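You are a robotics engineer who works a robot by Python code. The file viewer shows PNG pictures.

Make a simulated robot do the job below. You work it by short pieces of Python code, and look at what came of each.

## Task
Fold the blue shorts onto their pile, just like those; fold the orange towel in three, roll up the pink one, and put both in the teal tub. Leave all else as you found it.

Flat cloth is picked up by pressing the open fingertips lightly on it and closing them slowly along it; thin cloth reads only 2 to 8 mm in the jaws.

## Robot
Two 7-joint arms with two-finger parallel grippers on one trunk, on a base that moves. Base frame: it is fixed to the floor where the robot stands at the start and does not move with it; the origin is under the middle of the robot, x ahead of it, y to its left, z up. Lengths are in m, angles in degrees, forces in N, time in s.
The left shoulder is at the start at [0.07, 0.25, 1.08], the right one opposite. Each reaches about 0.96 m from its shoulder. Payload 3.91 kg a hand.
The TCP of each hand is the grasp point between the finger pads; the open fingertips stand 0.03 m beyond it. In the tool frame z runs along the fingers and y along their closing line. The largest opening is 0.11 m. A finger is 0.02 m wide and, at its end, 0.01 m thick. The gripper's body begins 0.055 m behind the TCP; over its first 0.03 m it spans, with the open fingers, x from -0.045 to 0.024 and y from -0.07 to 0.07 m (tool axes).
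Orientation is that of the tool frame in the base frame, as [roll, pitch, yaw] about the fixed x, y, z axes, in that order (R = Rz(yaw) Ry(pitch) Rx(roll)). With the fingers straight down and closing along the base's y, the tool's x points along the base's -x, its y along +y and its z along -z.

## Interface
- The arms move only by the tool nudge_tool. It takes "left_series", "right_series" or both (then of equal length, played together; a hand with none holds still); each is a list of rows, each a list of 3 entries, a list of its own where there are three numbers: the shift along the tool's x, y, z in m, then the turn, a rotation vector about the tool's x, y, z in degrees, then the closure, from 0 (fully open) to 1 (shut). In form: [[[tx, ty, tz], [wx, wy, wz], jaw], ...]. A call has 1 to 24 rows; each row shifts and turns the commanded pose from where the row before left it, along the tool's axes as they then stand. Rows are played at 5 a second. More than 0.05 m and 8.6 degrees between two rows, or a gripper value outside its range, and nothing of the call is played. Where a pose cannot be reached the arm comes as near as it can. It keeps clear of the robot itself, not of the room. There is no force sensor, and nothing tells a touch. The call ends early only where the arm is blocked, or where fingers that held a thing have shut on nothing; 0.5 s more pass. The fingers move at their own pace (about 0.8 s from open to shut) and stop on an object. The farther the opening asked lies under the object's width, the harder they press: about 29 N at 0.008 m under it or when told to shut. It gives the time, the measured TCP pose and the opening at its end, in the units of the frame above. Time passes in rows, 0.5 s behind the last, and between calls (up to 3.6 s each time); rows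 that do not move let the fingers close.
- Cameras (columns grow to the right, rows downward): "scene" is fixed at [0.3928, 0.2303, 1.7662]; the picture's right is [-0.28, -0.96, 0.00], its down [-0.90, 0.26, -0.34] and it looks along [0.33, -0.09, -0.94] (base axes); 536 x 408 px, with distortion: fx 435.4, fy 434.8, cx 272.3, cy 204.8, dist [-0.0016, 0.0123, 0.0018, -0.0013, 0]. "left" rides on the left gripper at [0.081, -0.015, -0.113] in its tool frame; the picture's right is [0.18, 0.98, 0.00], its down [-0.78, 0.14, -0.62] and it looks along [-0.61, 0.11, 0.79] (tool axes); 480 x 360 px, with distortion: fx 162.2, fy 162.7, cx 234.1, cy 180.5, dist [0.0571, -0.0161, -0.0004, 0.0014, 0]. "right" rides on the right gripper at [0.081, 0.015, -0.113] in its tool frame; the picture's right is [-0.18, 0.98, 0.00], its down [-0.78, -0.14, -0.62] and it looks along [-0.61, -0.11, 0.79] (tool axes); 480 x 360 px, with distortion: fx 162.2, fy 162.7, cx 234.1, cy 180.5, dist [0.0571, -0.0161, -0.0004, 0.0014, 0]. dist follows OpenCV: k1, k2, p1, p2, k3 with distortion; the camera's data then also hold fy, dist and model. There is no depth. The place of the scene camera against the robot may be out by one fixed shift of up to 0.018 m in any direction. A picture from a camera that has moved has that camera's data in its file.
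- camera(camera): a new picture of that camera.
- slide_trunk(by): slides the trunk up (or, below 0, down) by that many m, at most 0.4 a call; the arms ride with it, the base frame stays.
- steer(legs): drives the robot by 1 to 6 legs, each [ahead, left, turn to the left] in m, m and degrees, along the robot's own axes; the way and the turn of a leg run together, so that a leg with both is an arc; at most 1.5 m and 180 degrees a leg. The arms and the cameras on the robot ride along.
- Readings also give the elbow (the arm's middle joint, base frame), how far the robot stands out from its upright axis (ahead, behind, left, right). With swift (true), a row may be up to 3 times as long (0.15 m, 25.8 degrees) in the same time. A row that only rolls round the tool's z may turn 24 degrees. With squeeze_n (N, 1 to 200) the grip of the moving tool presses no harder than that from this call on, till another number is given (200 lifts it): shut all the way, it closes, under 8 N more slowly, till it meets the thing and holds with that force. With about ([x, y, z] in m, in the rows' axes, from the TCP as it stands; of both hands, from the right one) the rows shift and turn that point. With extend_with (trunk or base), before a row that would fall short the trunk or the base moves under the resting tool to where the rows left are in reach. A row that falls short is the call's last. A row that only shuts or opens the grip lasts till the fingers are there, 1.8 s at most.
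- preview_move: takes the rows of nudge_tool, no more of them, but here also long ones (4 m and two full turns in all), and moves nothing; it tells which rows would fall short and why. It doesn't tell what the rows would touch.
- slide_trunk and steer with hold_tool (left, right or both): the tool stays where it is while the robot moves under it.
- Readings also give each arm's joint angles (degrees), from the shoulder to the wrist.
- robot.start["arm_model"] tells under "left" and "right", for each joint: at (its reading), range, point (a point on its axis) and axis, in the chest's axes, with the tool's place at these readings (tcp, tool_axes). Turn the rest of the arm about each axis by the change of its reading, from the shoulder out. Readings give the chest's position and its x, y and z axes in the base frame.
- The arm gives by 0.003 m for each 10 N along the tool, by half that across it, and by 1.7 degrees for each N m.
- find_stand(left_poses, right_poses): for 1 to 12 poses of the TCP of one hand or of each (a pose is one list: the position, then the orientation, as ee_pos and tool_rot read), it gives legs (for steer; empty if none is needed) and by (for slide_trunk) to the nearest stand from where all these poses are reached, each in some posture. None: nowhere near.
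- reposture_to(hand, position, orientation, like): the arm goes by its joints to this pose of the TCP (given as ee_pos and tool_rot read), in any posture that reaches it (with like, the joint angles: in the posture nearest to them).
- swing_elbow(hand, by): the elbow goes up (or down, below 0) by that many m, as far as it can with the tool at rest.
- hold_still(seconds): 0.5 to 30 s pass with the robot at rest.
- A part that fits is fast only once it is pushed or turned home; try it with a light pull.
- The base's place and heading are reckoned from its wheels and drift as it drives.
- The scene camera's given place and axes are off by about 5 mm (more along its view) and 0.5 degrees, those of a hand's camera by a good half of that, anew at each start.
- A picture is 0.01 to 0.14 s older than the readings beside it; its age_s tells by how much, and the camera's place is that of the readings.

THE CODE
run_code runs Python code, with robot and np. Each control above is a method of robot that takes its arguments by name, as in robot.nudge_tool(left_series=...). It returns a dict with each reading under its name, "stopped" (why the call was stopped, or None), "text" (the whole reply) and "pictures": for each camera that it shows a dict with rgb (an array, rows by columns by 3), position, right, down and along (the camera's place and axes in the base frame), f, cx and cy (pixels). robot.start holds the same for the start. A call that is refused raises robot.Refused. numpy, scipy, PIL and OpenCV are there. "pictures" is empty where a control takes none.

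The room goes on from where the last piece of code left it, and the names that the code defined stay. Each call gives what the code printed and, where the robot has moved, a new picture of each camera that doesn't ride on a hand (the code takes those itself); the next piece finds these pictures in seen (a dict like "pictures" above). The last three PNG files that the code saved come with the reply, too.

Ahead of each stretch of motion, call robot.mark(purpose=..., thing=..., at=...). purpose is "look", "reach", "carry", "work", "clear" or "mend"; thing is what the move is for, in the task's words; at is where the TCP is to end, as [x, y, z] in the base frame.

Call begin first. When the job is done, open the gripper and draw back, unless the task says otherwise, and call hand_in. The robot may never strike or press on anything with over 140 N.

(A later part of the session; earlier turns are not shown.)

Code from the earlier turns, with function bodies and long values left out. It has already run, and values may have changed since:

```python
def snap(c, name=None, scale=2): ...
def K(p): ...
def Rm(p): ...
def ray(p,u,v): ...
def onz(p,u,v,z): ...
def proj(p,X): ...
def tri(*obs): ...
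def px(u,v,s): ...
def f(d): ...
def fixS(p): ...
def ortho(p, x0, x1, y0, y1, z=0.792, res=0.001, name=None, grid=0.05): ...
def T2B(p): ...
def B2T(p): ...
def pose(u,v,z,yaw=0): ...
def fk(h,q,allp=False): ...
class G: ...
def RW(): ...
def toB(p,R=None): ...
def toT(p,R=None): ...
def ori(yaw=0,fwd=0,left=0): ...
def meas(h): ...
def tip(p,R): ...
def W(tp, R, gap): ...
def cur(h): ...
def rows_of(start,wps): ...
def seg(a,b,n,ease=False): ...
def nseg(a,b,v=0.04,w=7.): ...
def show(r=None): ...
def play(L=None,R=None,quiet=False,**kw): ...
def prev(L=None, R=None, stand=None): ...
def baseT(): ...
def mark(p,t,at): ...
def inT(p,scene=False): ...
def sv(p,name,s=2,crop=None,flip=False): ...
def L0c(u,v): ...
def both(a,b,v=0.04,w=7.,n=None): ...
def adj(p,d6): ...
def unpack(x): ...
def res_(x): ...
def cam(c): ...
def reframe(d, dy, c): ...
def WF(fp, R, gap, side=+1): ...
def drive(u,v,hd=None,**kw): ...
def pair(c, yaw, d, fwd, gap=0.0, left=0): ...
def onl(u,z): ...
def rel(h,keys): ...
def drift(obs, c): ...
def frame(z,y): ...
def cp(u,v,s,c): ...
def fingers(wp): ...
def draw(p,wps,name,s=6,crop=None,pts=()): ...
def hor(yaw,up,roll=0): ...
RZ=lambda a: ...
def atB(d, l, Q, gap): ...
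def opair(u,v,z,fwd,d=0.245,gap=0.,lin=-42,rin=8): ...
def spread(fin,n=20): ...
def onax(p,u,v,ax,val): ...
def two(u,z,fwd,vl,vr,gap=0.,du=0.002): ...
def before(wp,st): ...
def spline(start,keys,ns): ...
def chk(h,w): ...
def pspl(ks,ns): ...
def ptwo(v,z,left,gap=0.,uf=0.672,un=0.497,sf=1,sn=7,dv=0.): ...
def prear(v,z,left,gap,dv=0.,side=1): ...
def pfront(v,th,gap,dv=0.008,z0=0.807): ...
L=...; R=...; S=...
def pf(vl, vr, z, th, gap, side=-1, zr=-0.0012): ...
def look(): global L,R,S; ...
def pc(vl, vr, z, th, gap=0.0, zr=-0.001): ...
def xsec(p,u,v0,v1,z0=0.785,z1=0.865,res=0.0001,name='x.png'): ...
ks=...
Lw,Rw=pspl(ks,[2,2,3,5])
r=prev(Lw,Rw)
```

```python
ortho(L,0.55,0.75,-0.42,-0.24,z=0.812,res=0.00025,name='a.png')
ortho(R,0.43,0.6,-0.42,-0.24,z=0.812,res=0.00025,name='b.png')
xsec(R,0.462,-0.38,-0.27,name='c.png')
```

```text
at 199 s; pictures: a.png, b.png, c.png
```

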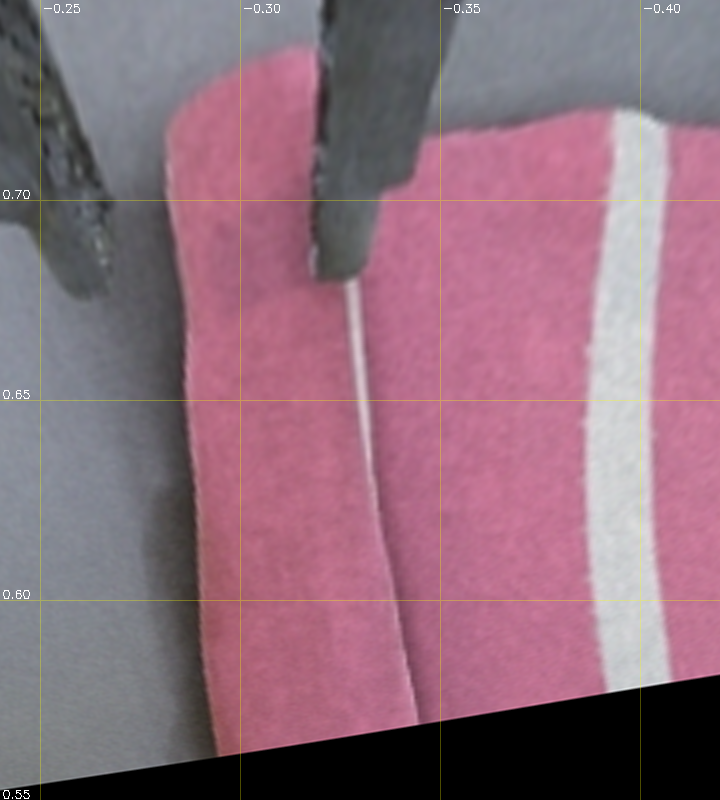

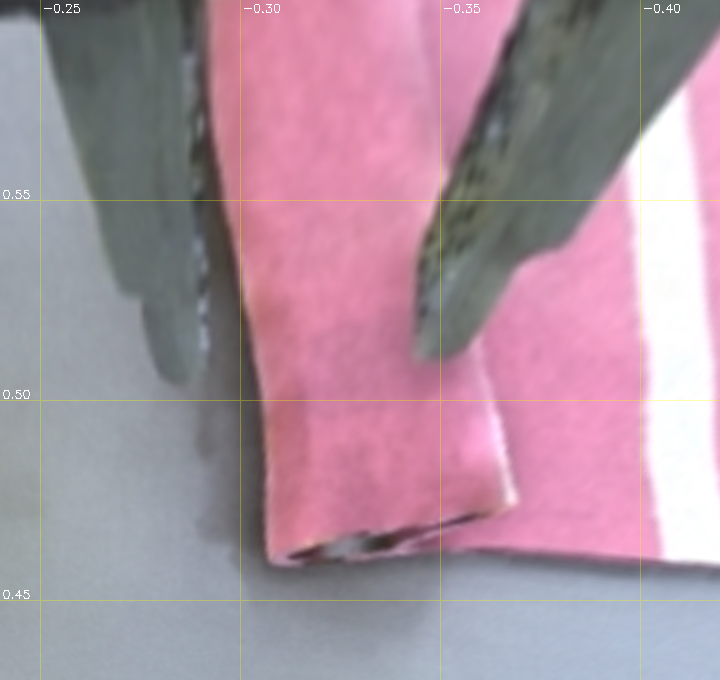

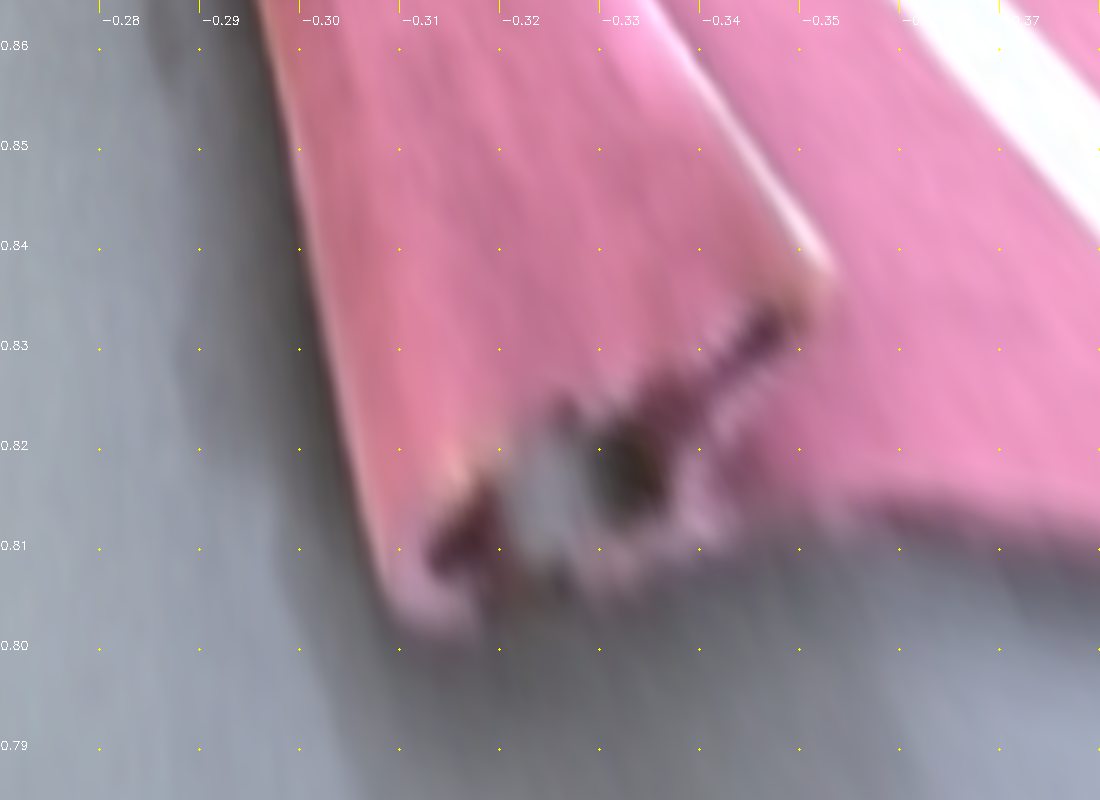

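```python
vl,vr=-0.3155,-0.3375
ks=[pf(vl,vr,0.826,-11,0.038),pf(vl,vr,0.8112,-12,0.037)]
Lw,Rw=pspl(ks,[2,3])
for i in range(1,7):
    t=i/6;k=pf(vl-0.001*t,vr-0.001*t,0.8112-0.0017*t,-12-5*t,0.037-0.027*t)
    Lw.append(k[0]);Rw.append(k[1])
for w in (Lw,Rw): w+= [(w[-1][0],w[-1][1],1.0)]
print(chk('left',Lw),chk('right',Rw))
r=prev(Lw,Rw)
if 'every row' in r['text']:
    mark('reach','pink towel',Rw[-1][0])
    play(Lw,Rw);look()
```

```text
(np.float64(0.011), np.float64(1.5)) (np.float64(0.012), np.float64(1.5))
every row is in reach
t 202.5 stopped None base [0.1743, -0.1528, -11.5] chest z 1.0791
left tip [ 0.671  -0.3115  0.809 ] z [ 0.02 -0.3  -0.96] y [ 0.    0.96 -0.3 ] gap 0.0068 err [-0.0011  0.0004  0.001 ] q [104.1, 51.1, -116.8, 119.2, 86.2, -55.2, 98.4] elb [0.68 0.11 1.14]
right tip [ 0.4995 -0.3326  0.8083] z [ 0.12 -0.29 -0.95] y [ 0.    0.96 -0.3 ] gap 0.0068 err [-0.0005  0.0012  0.0014] q [105.6, -5.6, -110.7, 113.1, -92.6, 80.4, -94.3] elb [ 0.41 -0.6   1.18]
at 202 s; pictures: scene, b.png, a.png, c.png
```

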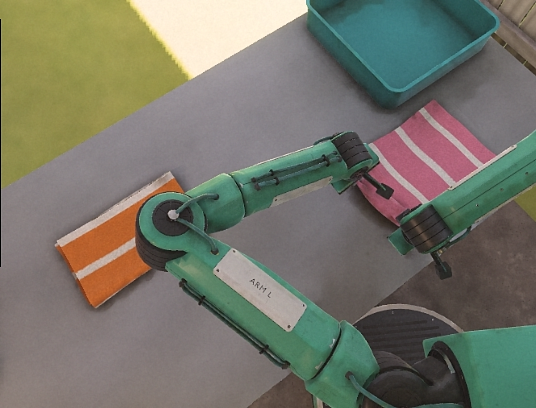

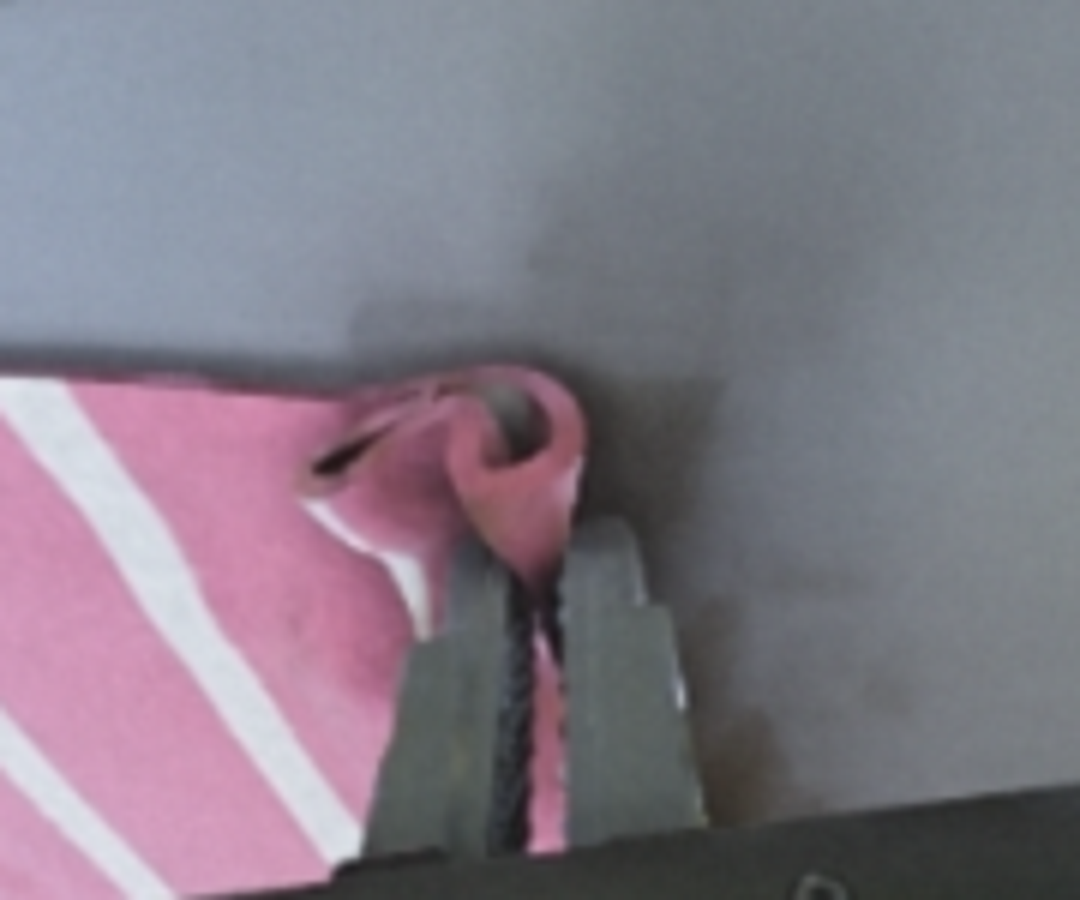

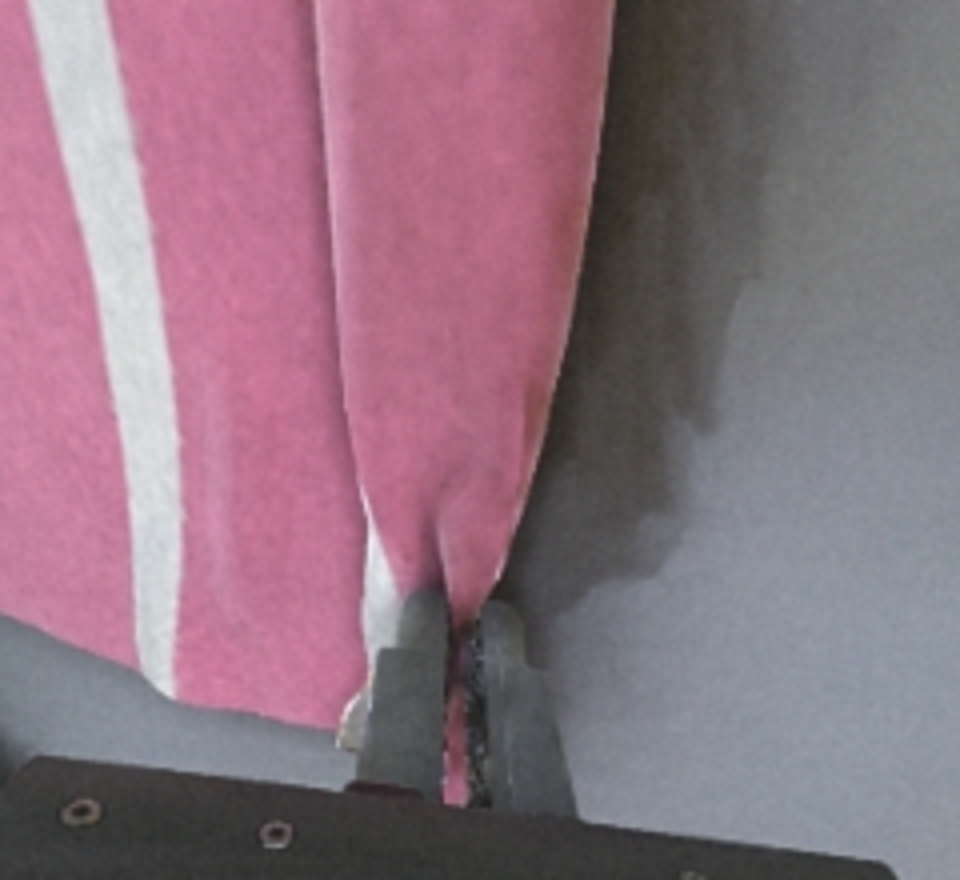

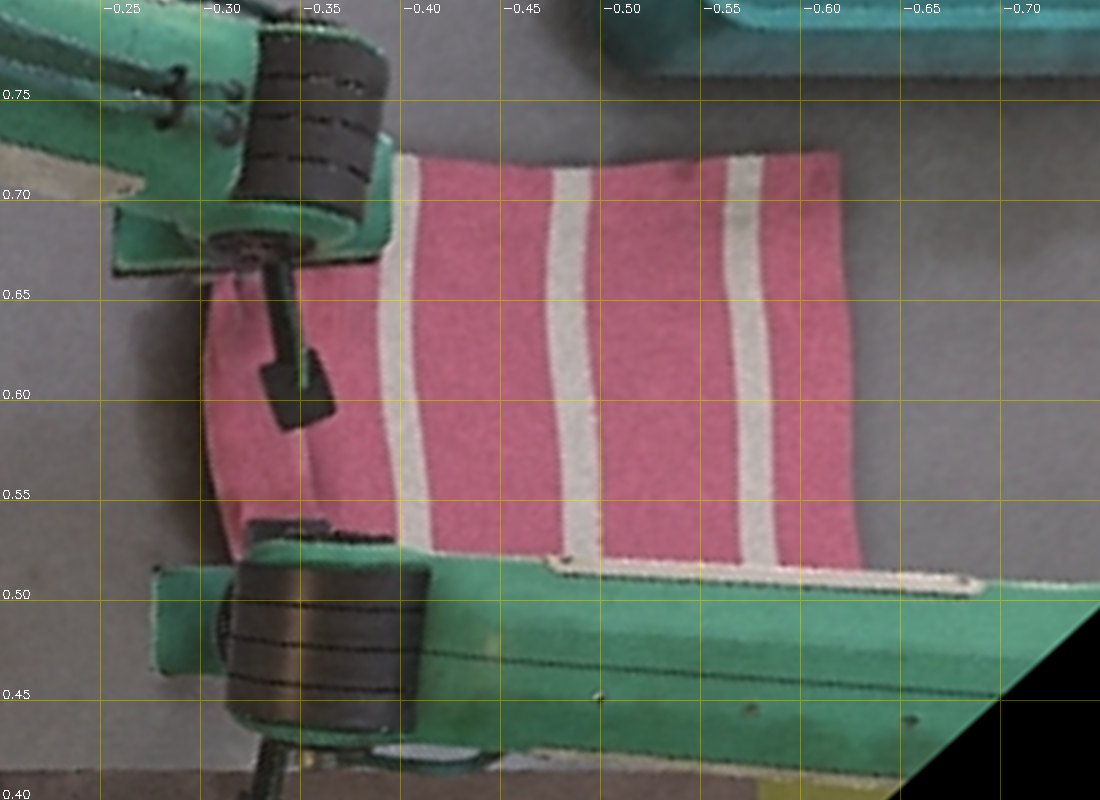

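```python
ks=[pc(-0.328,-0.349,0.829,8),pc(-0.352,-0.375,0.833,34),pc(-0.371,-0.395,0.822,54)]
Lw,Rw=pspl(ks,[4,4,3])
print(chk('left',Lw),chk('right',Rw))
r=prev(Lw,Rw)
if 'every row' in r['text']:
    mark('work','pink towel',Rw[-1][0])
    play(Lw,Rw);look()
```

```text
(np.float64(0.012), np.float64(6.7)) (np.float64(0.012), np.float64(6.7))
every row is in reach
t 205.1 stopped None base [0.1743, -0.1528, -11.5] chest z 1.0787
left tip [ 0.6701 -0.3724  0.8225] z [ 0.02  0.81 -0.58] y [-0.    0.58  0.81] gap 0.0046 err [-0.0019 -0.0015  0.0004] q [99.9, 1.6, -127.5, 71.6, 113.2, -113.4, 90.1] elb [ 0.65 -0.23  1.14]
right tip [ 0.4989 -0.3956  0.8211] z [ 0.12  0.8  -0.59] y [0.   0.59 0.81] gap 0.0046 err [-0.0012 -0.0005  0.0002] q [74.2, 40.0, -91.3, 114.8, -63.7, 45.1, -151.0] elb [ 0.19 -0.82  0.99]
at 205 s; pictures: scene, b.png, a.png, c.png
```

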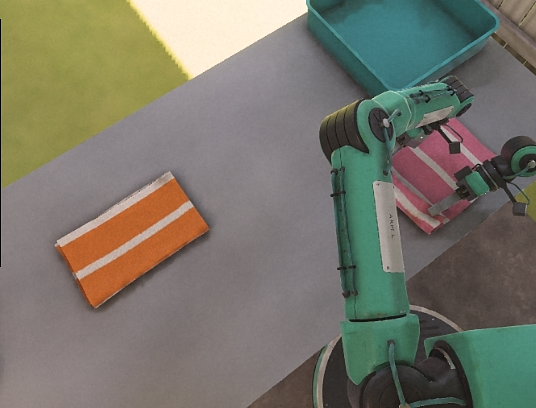

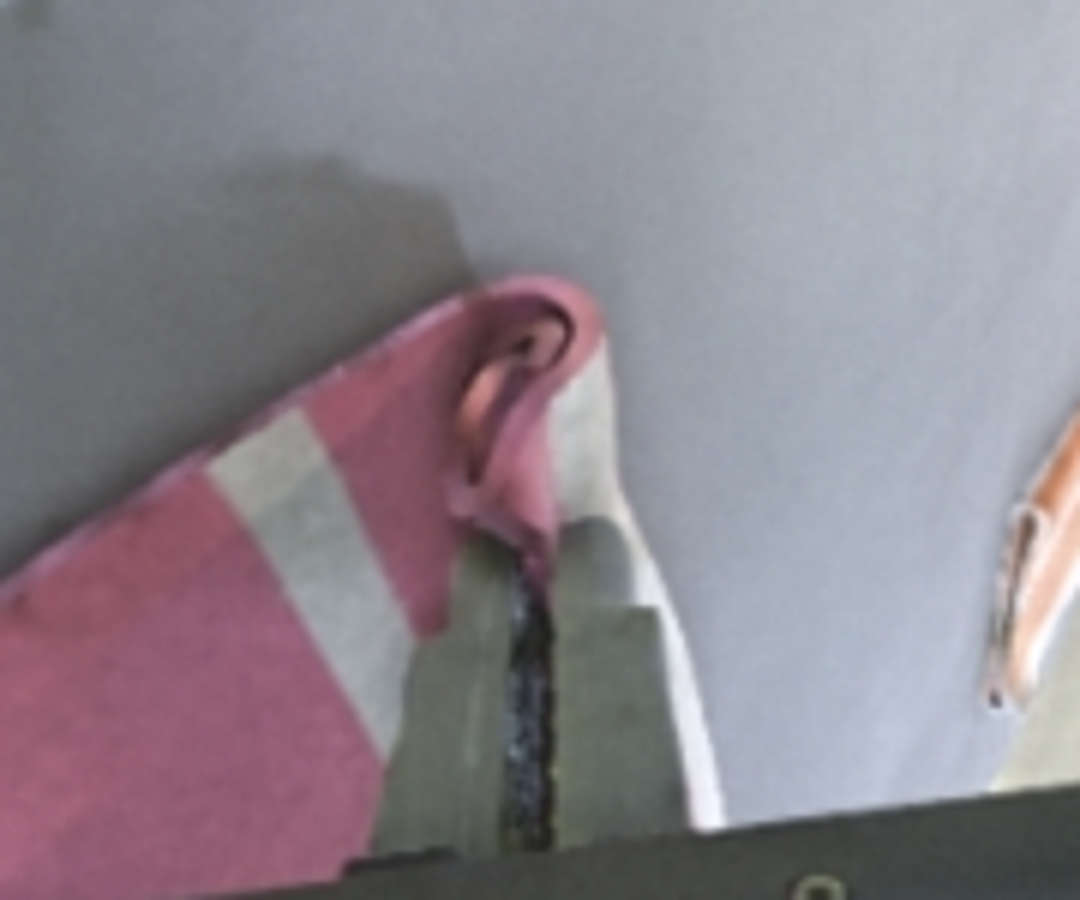

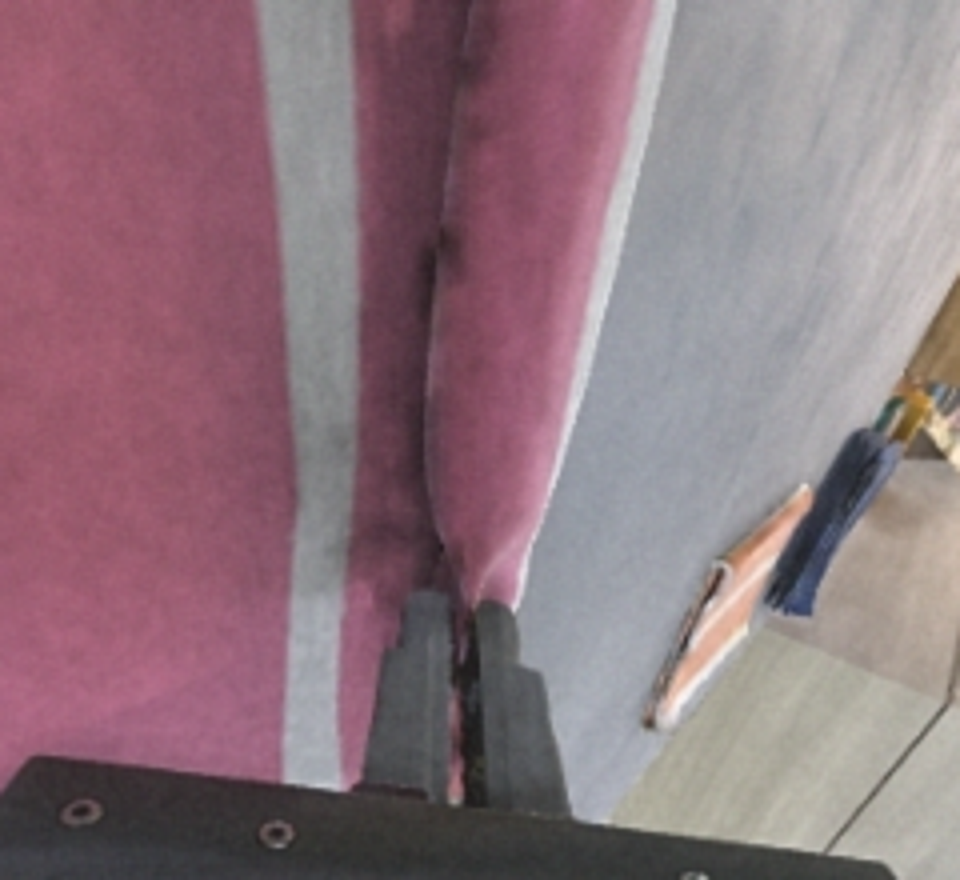

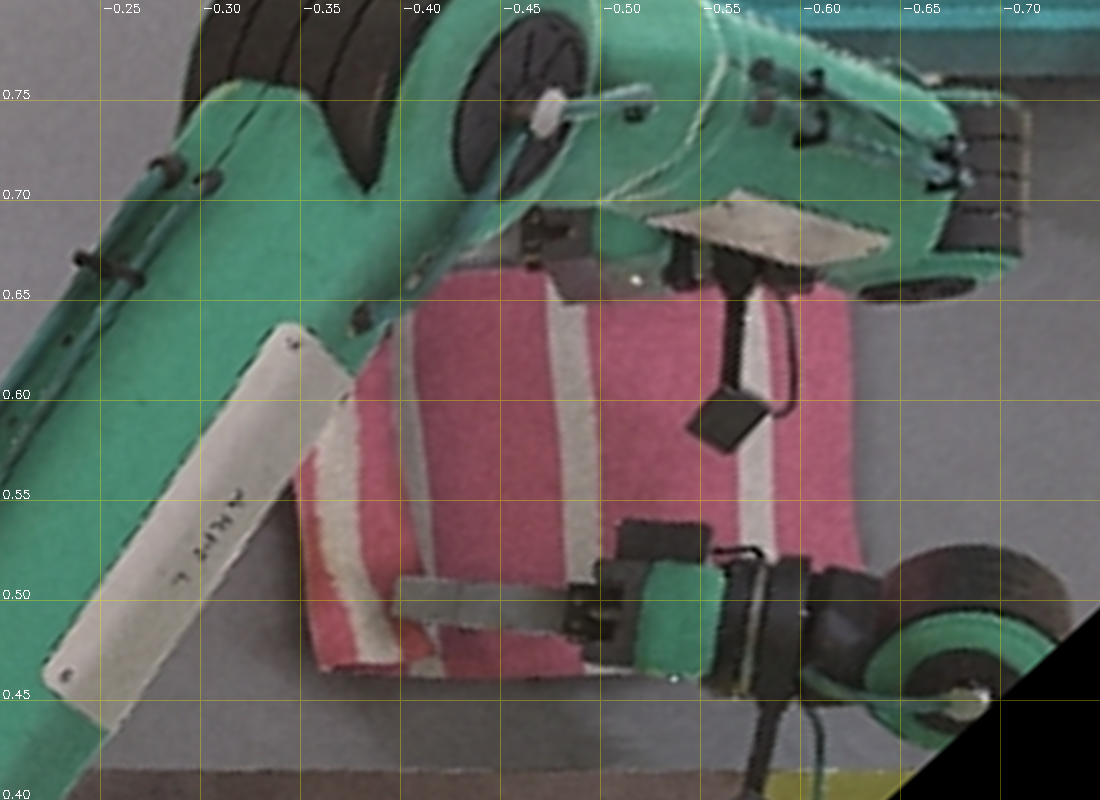

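```python
print([j['range'] for j in robot.start['arm_model']['left']['joints']] if 'joints' in robot.start['arm_model']['left'] else robot.start['arm_model']['left'])
def stroke_keys(v,adv,th1=52,dv=0.022):
    return [pc(v+dv,v,0.845,0,0.04),pc(v+dv,v,0.809,-15,0.0),pc(v+dv-adv*0.6,v-adv*0.6,0.835,30),pc(v+dv-adv,v-adv,0.824,th1),pc(v+dv-adv-0.025,v-adv-0.025,0.84,th1-5,0.03)]
def allkeys(vs,th1=52):
    ks=[]
    for v in vs: ks+=stroke_keys(v,0.068,th1)
    return ks
for st in (None,(0.12,-0.33,-30.5),(0.12,-0.38,-30.5),(0.12,-0.43,-30.5)):
    print(st)
    ks=allkeys([-0.385,-0.45,-0.52,-0.59])
    r=prev([k[0] for k in ks],[k[1] for k in ks],stand=st)
```

```text
{'at': [147.21, 76.19, -125.74, 123.49, 111.1, -100.39, 45.41], 'range': [[-66.0, 170.0], [-23.0, 147.0], [-147.0, 147.0], [2.0, 144.0], [-164.0, 164.0], [-115.0, 115.0], [-172.0, 172.0]], 'point': [[0.0668, 0.173, 0.0008], [0.0668, 0.2486, 0.0009], [0.0822, 0.3651, 0.0251], [0.1366, 0.6331, 0.0887], [0.231, 0.5645, 0.1172], [0.4055, 0.389, 0.1623], [0.4057, 0.3893, 0.1073]], 'axis': [[0.0, -1.0, -0.0013], [-0.8423, -0.0007, 0.5391], [-0.1287, -0.9708, -0.2023], [0.3779, 0.1406, -0.9151], [-0.6936, 0.6977, -0.1792], [-0.7082, -0.706, -0.0076], [-0.0046, -0.0061, 1.0]], 'slides': [False, False, False, False, False, False, False], 'tcp': [0.4063, 0.3901, -0.0277], 'tool_axes': [[-1.0, -0.0055, -0.0046], [-0.0056, 1.0, 0.0061], [0.0046, 0.0061, -1.0]]}
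None
left hand would fall short: row 14, 15, 16, 18, 19, 20 (row 14: joint 2, 6 at its end (1 is at the shoulder); short by 0.022 m and 12.0 degrees; no clear posture reaches the last pose from here; it does with the base 0.141 m ahead and -0.141 to the left and the trunk moved by -0.15; with extend_with the robot looks for a place from which the rows are in reach)
(0.12, -0.33, -30.5)
left hand would fall short: row 19, 20 (row 19: joint 2, 3, 6 at its end (1 is at the shoulder); short by 0.004 m and 2.0 degrees; no clear posture reaches the last pose from here; it does with the base 0.071 m ahead and -0.071 to the left; it does with the tool turned by [-28.0, -9.0, 0.0] degrees about the base axes; with extend_with the robot looks for a place from which the rows are in reach)
(0.12, -0.38, -30.5)
every row is in reach
(0.12, -0.43, -30.5)
right hand would fall short: row 2 (row 2: the arm would meet the robot's body; short by 0.005 m and 2.0 degrees; another posture of the arm reaches the last pose; with extend_with the robot looks for a place from which the rows are in reach)
at 205 s; pictures: scene
```

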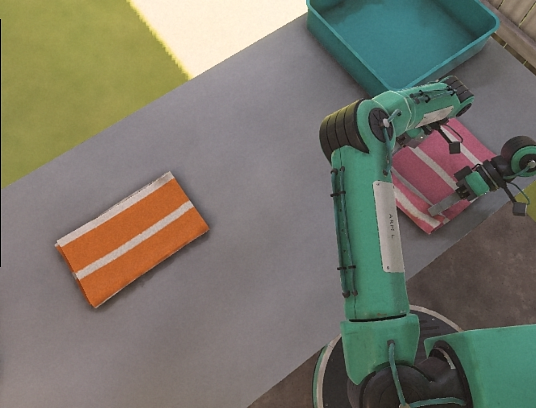

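```python
def release_back(vl_h,vr_h,zh=0.852,gap=0.045,th_h=-6):
    Lc,Rc=cur('left'),cur('right');tl,tr=tip(Lc[0],Lc[1]),tip(Rc[0],Rc[1])
    th=np.degrees(np.arcsin(Lc[1][1,2]/np.linalg.norm(Lc[1][1:,2])));y=np.array([np.cos(np.radians(th)),np.sin(np.radians(th))])
    g0=0.006;fl=tl[1:]-y*g0/2;fr=tr[1:]-y*g0/2
    ks=[pf(fl[0],fr[0],fl[1]-0.002,th,0.022),pf(fl[0]-0.018,fr[0]-0.018,fl[1]+0.004,th-4,0.028),pf(fl[0]-0.024,fr[0]-0.024,zh-0.003,th-26,0.034),pf(vl_h,vr_h,zh,th_h,gap)]
    return pspl(ks,[2,2,3,5])
Lw,Rw=release_back(-0.370,-0.392)
print(chk('left',Lw),chk('right',Rw))
r=prev(Lw,Rw)
def look2(v0):
    global S,L,R
    S=cam('scene');L=cam('left');R=cam('right')
    ortho(L,0.55,0.75,v0-0.11,v0+0.07,z=0.814,res=0.00025,name='a.png')
    ortho(R,0.42,0.6,v0-0.11,v0+0.07,z=0.814,res=0.00025,name='b.png')
    ortho(S,0.4,0.8,-0.75,-0.2,z=0.815,res=0.0005,name='c.png')
if 'every row' in r['text']:
    mark('reach','pink towel',Rw[-1][0])
    play(Lw,Rw);look2(-0.36)
```

```text
(np.float64(0.013), np.float64(7.3)) (np.float64(0.014), np.float64(7.3))
every row is in reach
t 209.2 stopped None base [0.1743, -0.1528, -11.5] chest z 1.0787
left tip [ 0.6704 -0.3492  0.8506] z [ 0.02 -0.11 -0.99] y [ 0.    0.99 -0.11] gap 0.046 err [-0.0016 -0.0015  0.0009] q [108.4, 39.6, -114.2, 111.5, 96.8, -67.8, 98.8] elb [0.69 0.03 1.17]
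right tip [ 0.4989 -0.3704  0.8486] z [ 0.13 -0.1  -0.99] y [ 0.    0.99 -0.1 ] gap 0.0445 err [-0.0012 -0.0008  0.0001] q [107.4, 8.3, -106.7, 118.9, -90.0, 73.9, -101.7] elb [ 0.36 -0.68  1.19]
at 209 s; pictures: scene, a.png, b.png, c.png
```

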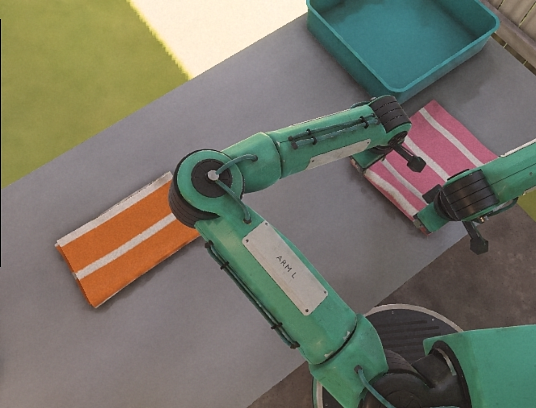

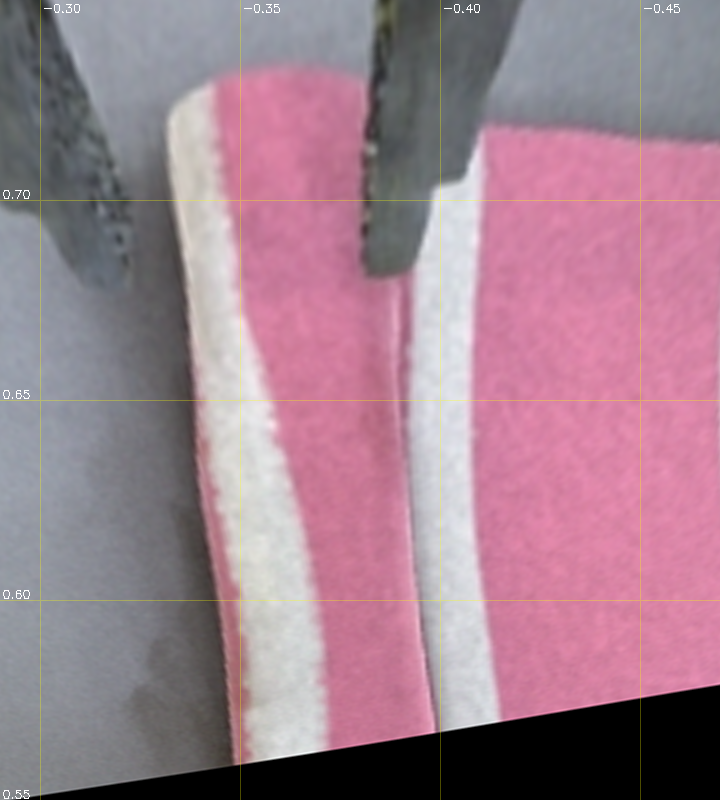

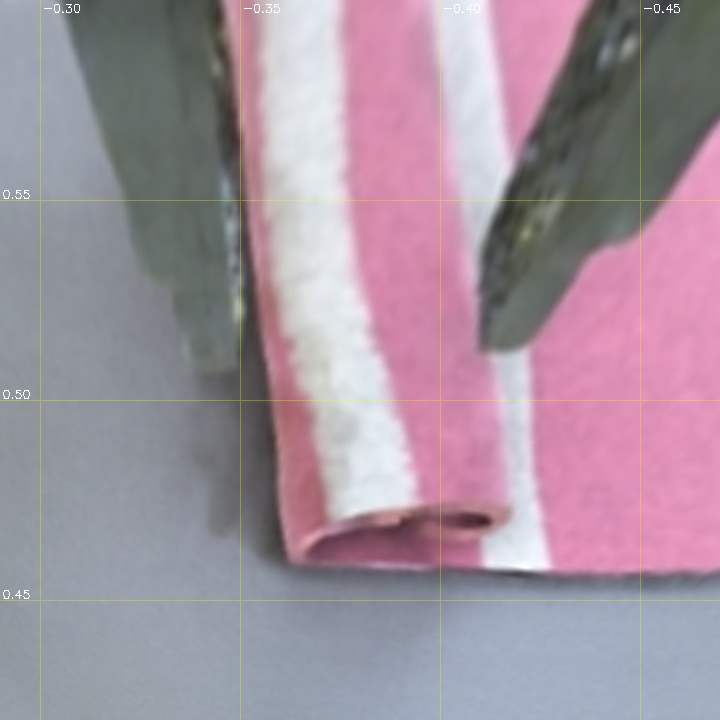

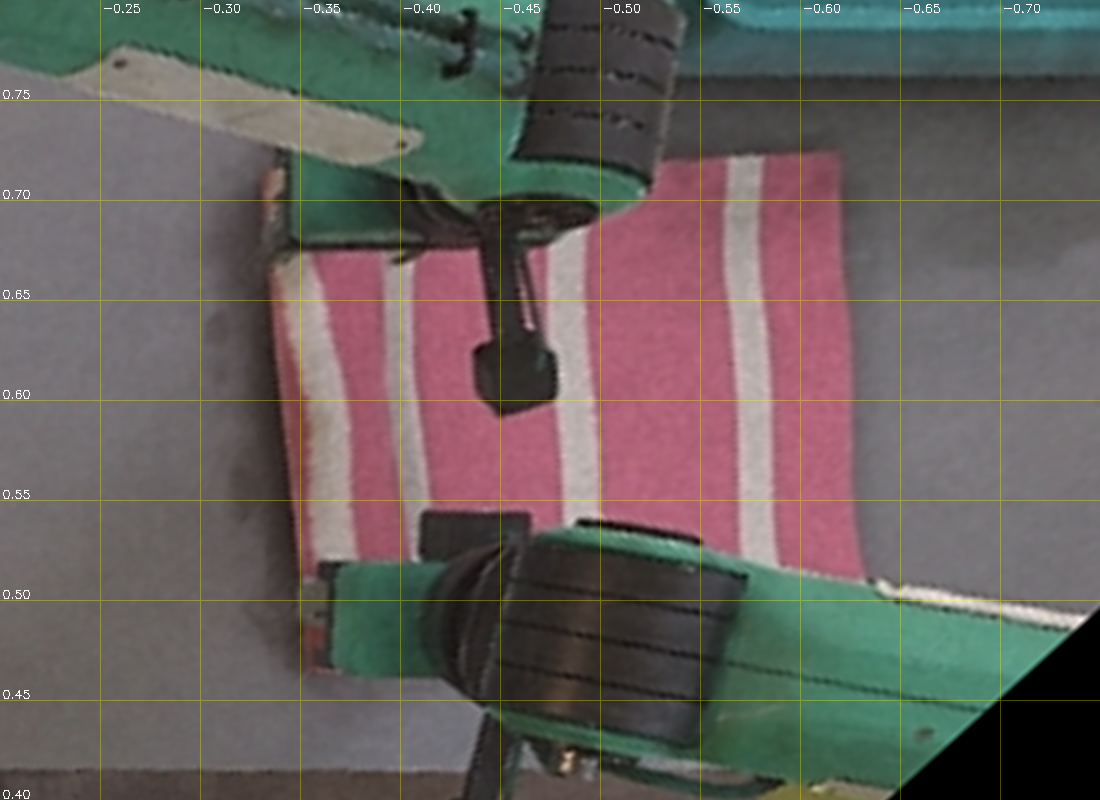

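```python
sv(R,'b.png',10,(160,80,280,200))
xsec(R,0.461,-0.44,-0.33,name='a.png')
```

```text
at 209 s; pictures: b.png, a.png
```

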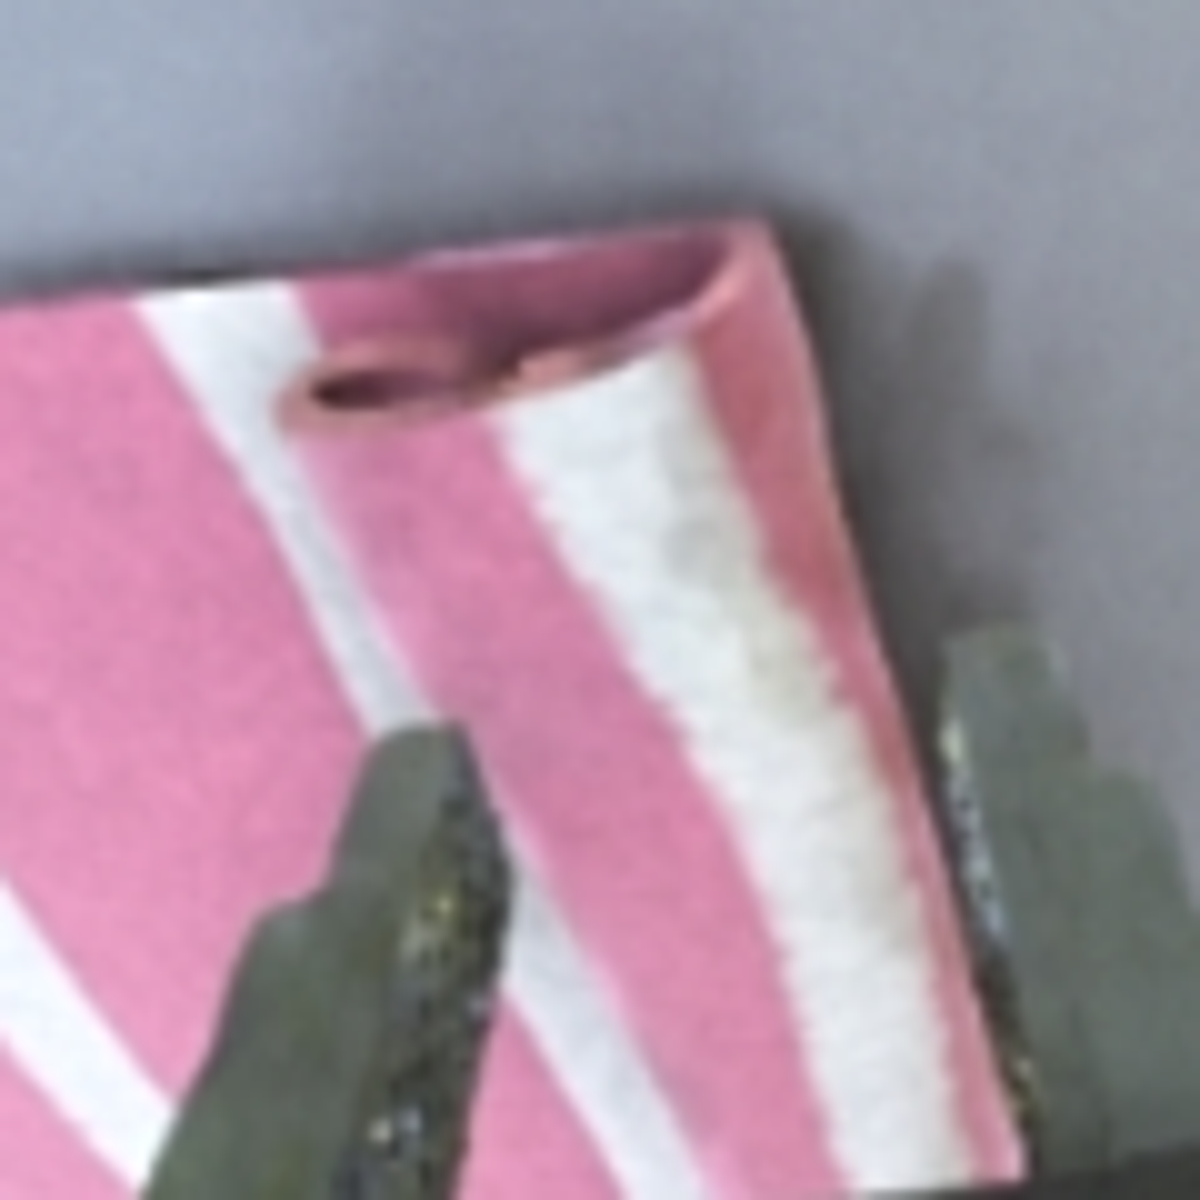

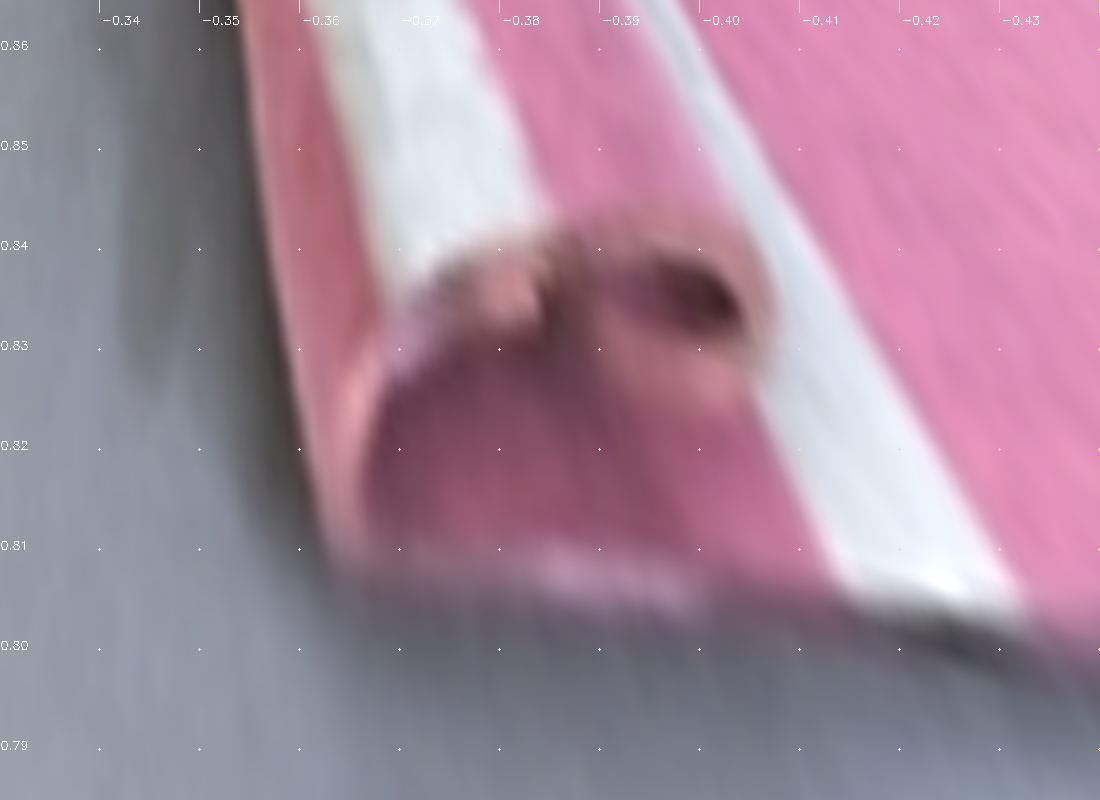

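```python
def pinch_rear(vl,vr,zf,g0,g1,th0,th1,zpre=0.012):
    ks=[pf(vl,vr,zf+zpre,th0+2,g0+0.002),pf(vl,vr,zf,th0,g0)]
    Lw,Rw=pspl(ks,[2,2])
    for i in range(1,6):
        t=i/5;k=pf(vl-0.001*t,vr-0.001*t,zf-0.0015*t,th0+(th1-th0)*min(1,1.4*t),g0+(g1-g0)*t)
        Lw.append(k[0]);Rw.append(k[1])
    for w in (Lw,Rw): w+= [(w[-1][0],w[-1][1],1.0)]
    print('lowest',[round(min(F[:,2].min() for F in fingers(w)),4) for w in Lw])
    return Lw,Rw
Lw,Rw=pinch_rear(-0.369,-0.390,0.8155,0.040,0.016,-16,-23)
print(chk('left',Lw),chk('right',Rw))
r=prev(Lw,Rw)
if 'every row' in r['text']:
    mark('reach','pink towel',Rw[-1][0])
    play(Lw,Rw);look()
```

```text
Traceback (most recent call last):
  File "code95", line 10, in <module>
    Lw,Rw=pinch_rear(-0.369,-0.390,0.8155,0.040,0.016,-16,-23)
          ~~~~~~~~~~^^^^^^^^^^^^^^^^^^^^^^^^^^^^^^^^^^^^^^^^^^
  File "code95", line 8, in pinch_rear
    print('lowest',[round(min(F[:,2].min() for F in fingers(w)),4) for w in Lw])
                          ~~~^^^^^^^^^^^^^^^^^^^^^^^^^^^^^^^^^^
  File "code95", line 8, in <genexpr>
    print('lowest',[round(min(F[:,2].min() for F in fingers(w)),4) for w in Lw])
                              ~^^^^^
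TypeError: list indices must be integers or slices, not tuple
at 209 s; pictures: none, as the robot has not moved
```

```python
def low(ws): return [float(round(min(np.array(F)[:,2].min() for F in fingers(w)),4)) for w in ws]
def pinch_rear(vl,vr,zf,g0,g1,th0,th1,zpre=0.012):
    ks=[pf(vl,vr,zf+zpre,th0+2,g0+0.002),pf(vl,vr,zf,th0,g0)]
    Lw,Rw=pspl(ks,[2,2])
    for i in range(1,6):
        t=i/5;k=pf(vl-0.001*t,vr-0.001*t,zf-0.0015*t,th0+(th1-th0)*min(1,1.4*t),g0+(g1-g0)*t)
        Lw.append(k[0]);Rw.append(k[1])
    for w in (Lw,Rw): w+= [(w[-1][0],w[-1][1],1.0)]
    print('lowest',low(Lw),low(Rw))
    return Lw,Rw
Lw,Rw=pinch_rear(-0.369,-0.390,0.8155,0.040,0.016,-16,-23)
print(chk('left',Lw),chk('right',Rw))
r=prev(Lw,Rw)
if 'every row' in r['text'] and min(low(Lw))>0.7995:
    mark('reach','pink towel',Rw[-1][0])
    play(Lw,Rw);look()
```

```text
lowest [0.8301, 0.8148, 0.8066, 0.8016, 0.8011, 0.801, 0.8012, 0.8021, 0.8037, 0.8068] [0.8279, 0.8125, 0.8044, 0.7993, 0.7989, 0.7988, 0.799, 0.7999, 0.8015, 0.8046]
(np.float64(0.014), np.float64(4.0)) (np.float64(0.014), np.float64(4.0))
every row is in reach
t 212.5 stopped None base [0.1743, -0.1528, -11.5] chest z 1.079
left tip [ 0.67   -0.3636  0.8115] z [ 0.02 -0.39 -0.92] y [-0.    0.92 -0.39] gap 0.0087 err [-0.0019 -0.001   0.0006] q [102.1, 46.5, -115.1, 116.0, 84.8, -49.3, 101.3] elb [0.69 0.07 1.13]
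right tip [ 0.4992 -0.3847  0.8099] z [ 0.13 -0.39 -0.91] y [-0.    0.92 -0.4 ] gap 0.0099 err [-0.001  -0.001   0.0001] q [108.0, -2.8, -114.4, 115.2, -93.9, 82.3, -96.3] elb [ 0.4  -0.61  1.19]
at 213 s; pictures: scene, b.png, a.png, c.png
```

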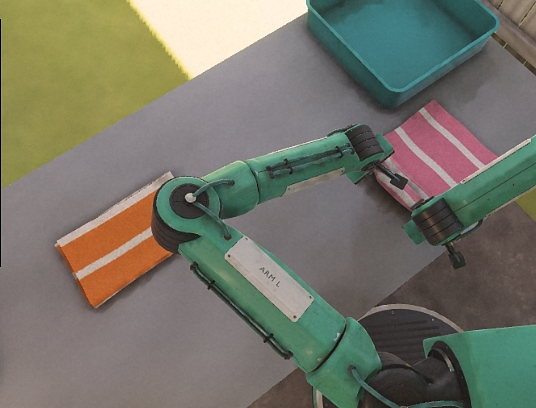

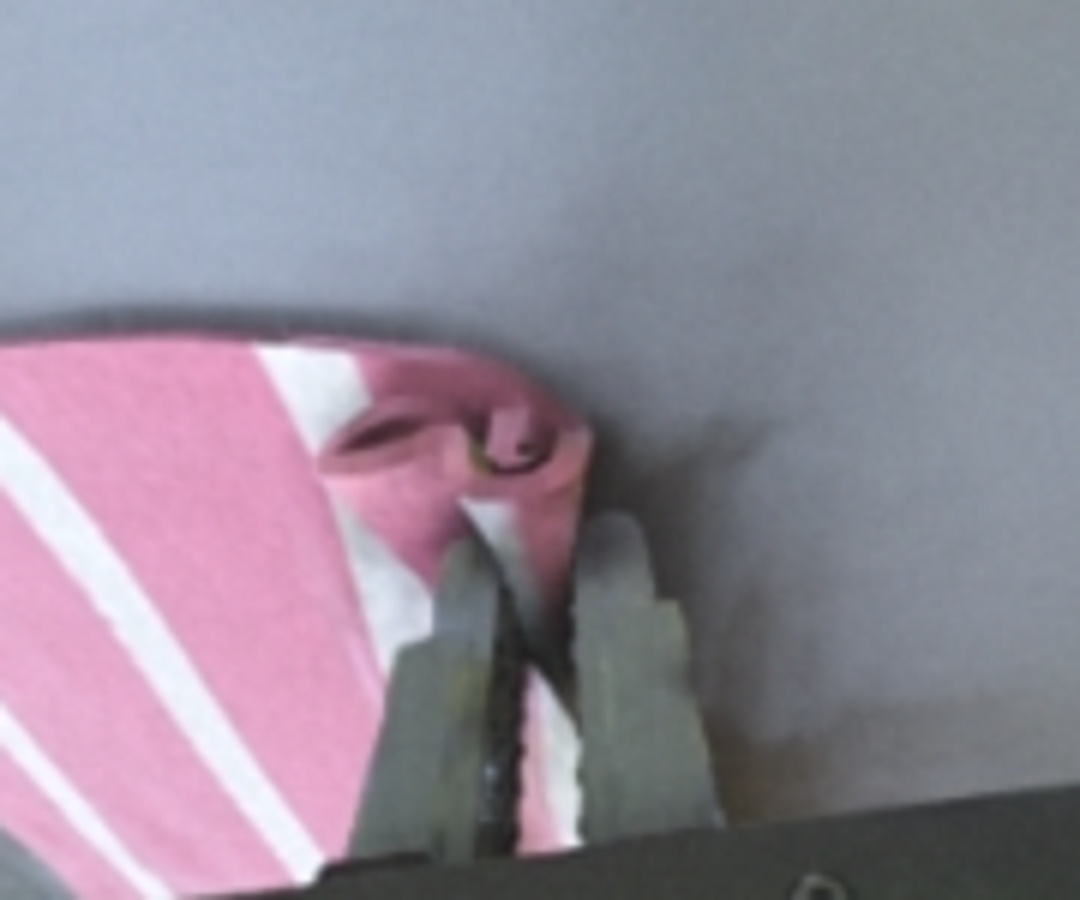

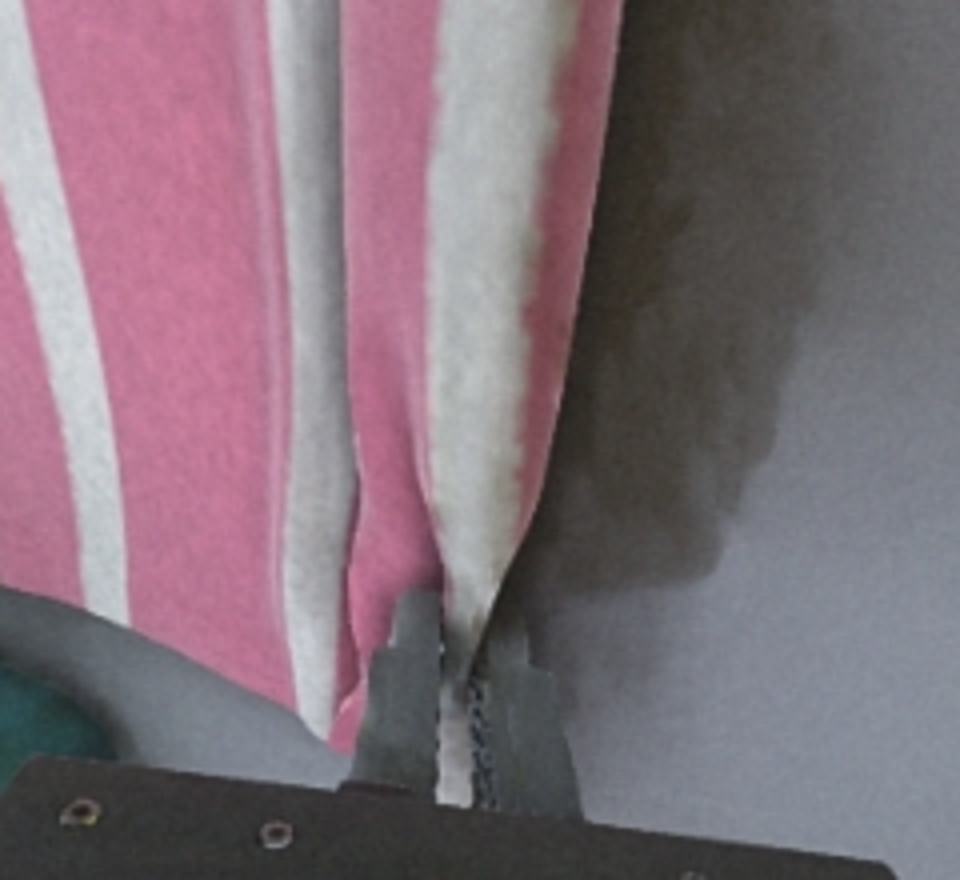

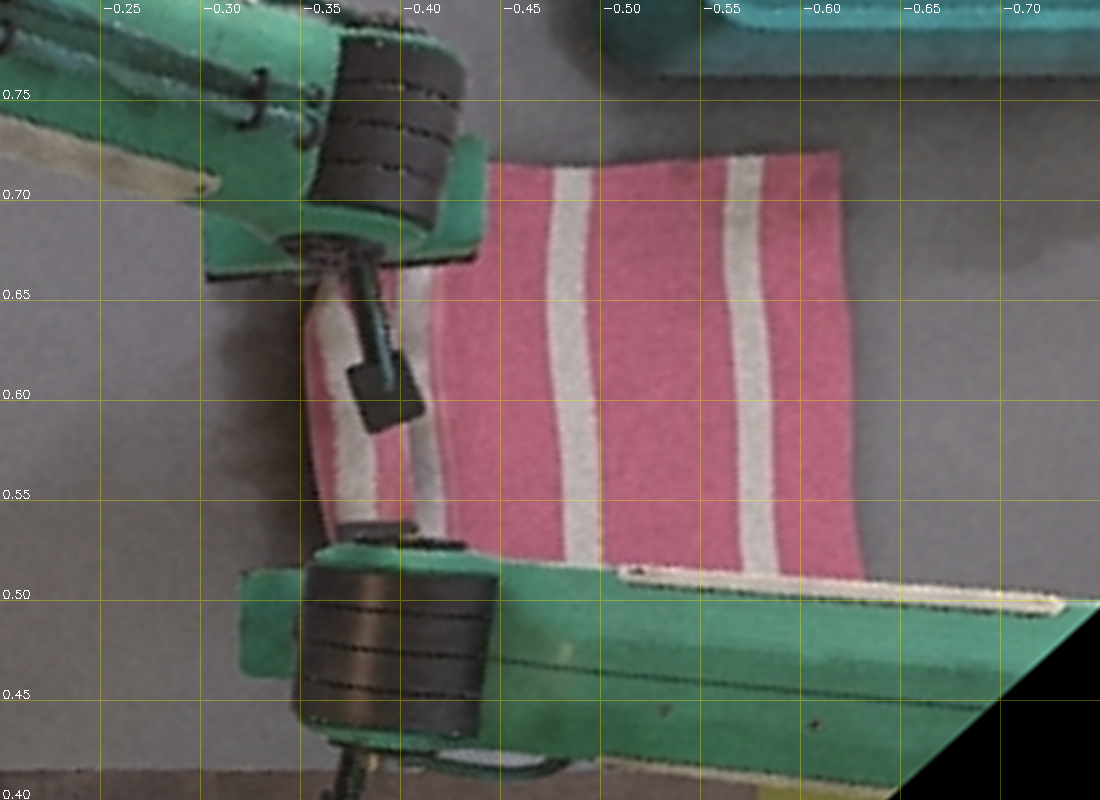

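```python
def pc2(vl,vr,z,th,du=0.,gap=0.,zr=-0.001):
    return W([0.672+du,vl,z],ori(0,1,th),gap),W([0.50+du,vr,z+zr],ori(0,7,th),gap)
ks=[pc2(-0.372,-0.392,0.834,4,-0.001),pc2(-0.400,-0.418,0.840,32,-0.003),pc2(-0.423,-0.439,0.826,53,-0.004)]
Lw,Rw=pspl(ks,[4,4,3])
print(chk('left',Lw),chk('right',Rw))
r=prev(Lw,Rw)
if 'every row' in r['text']:
    mark('work','pink towel',Rw[-1][0])
    play(Lw,Rw);look()
```

```text
(np.float64(0.014), np.float64(7.0)) (np.float64(0.014), np.float64(7.0))
every row is in reach
t 215.8 stopped None base [0.1742, -0.1528, -11.5] chest z 1.0777
left tip [ 0.6665 -0.4251  0.8255] z [ 0.02  0.8  -0.61] y [-0.    0.61  0.8 ] gap 0.008 err [-0.0015 -0.0021 -0.0004] q [98.8, -5.5, -128.2, 60.6, 115.1, -114.5, 86.0] elb [ 0.62 -0.27  1.13]
right tip [ 0.4947 -0.4396  0.825 ] z [ 0.13  0.79 -0.6 ] y [-0.   0.6  0.8] gap 0.0087 err [-0.0015 -0.0005  0.0001] q [76.2, 44.6, -91.8, 113.6, -58.8, 48.4, -157.1] elb [ 0.17 -0.83  1.01]
at 216 s; pictures: scene, b.png, a.png, c.png
```

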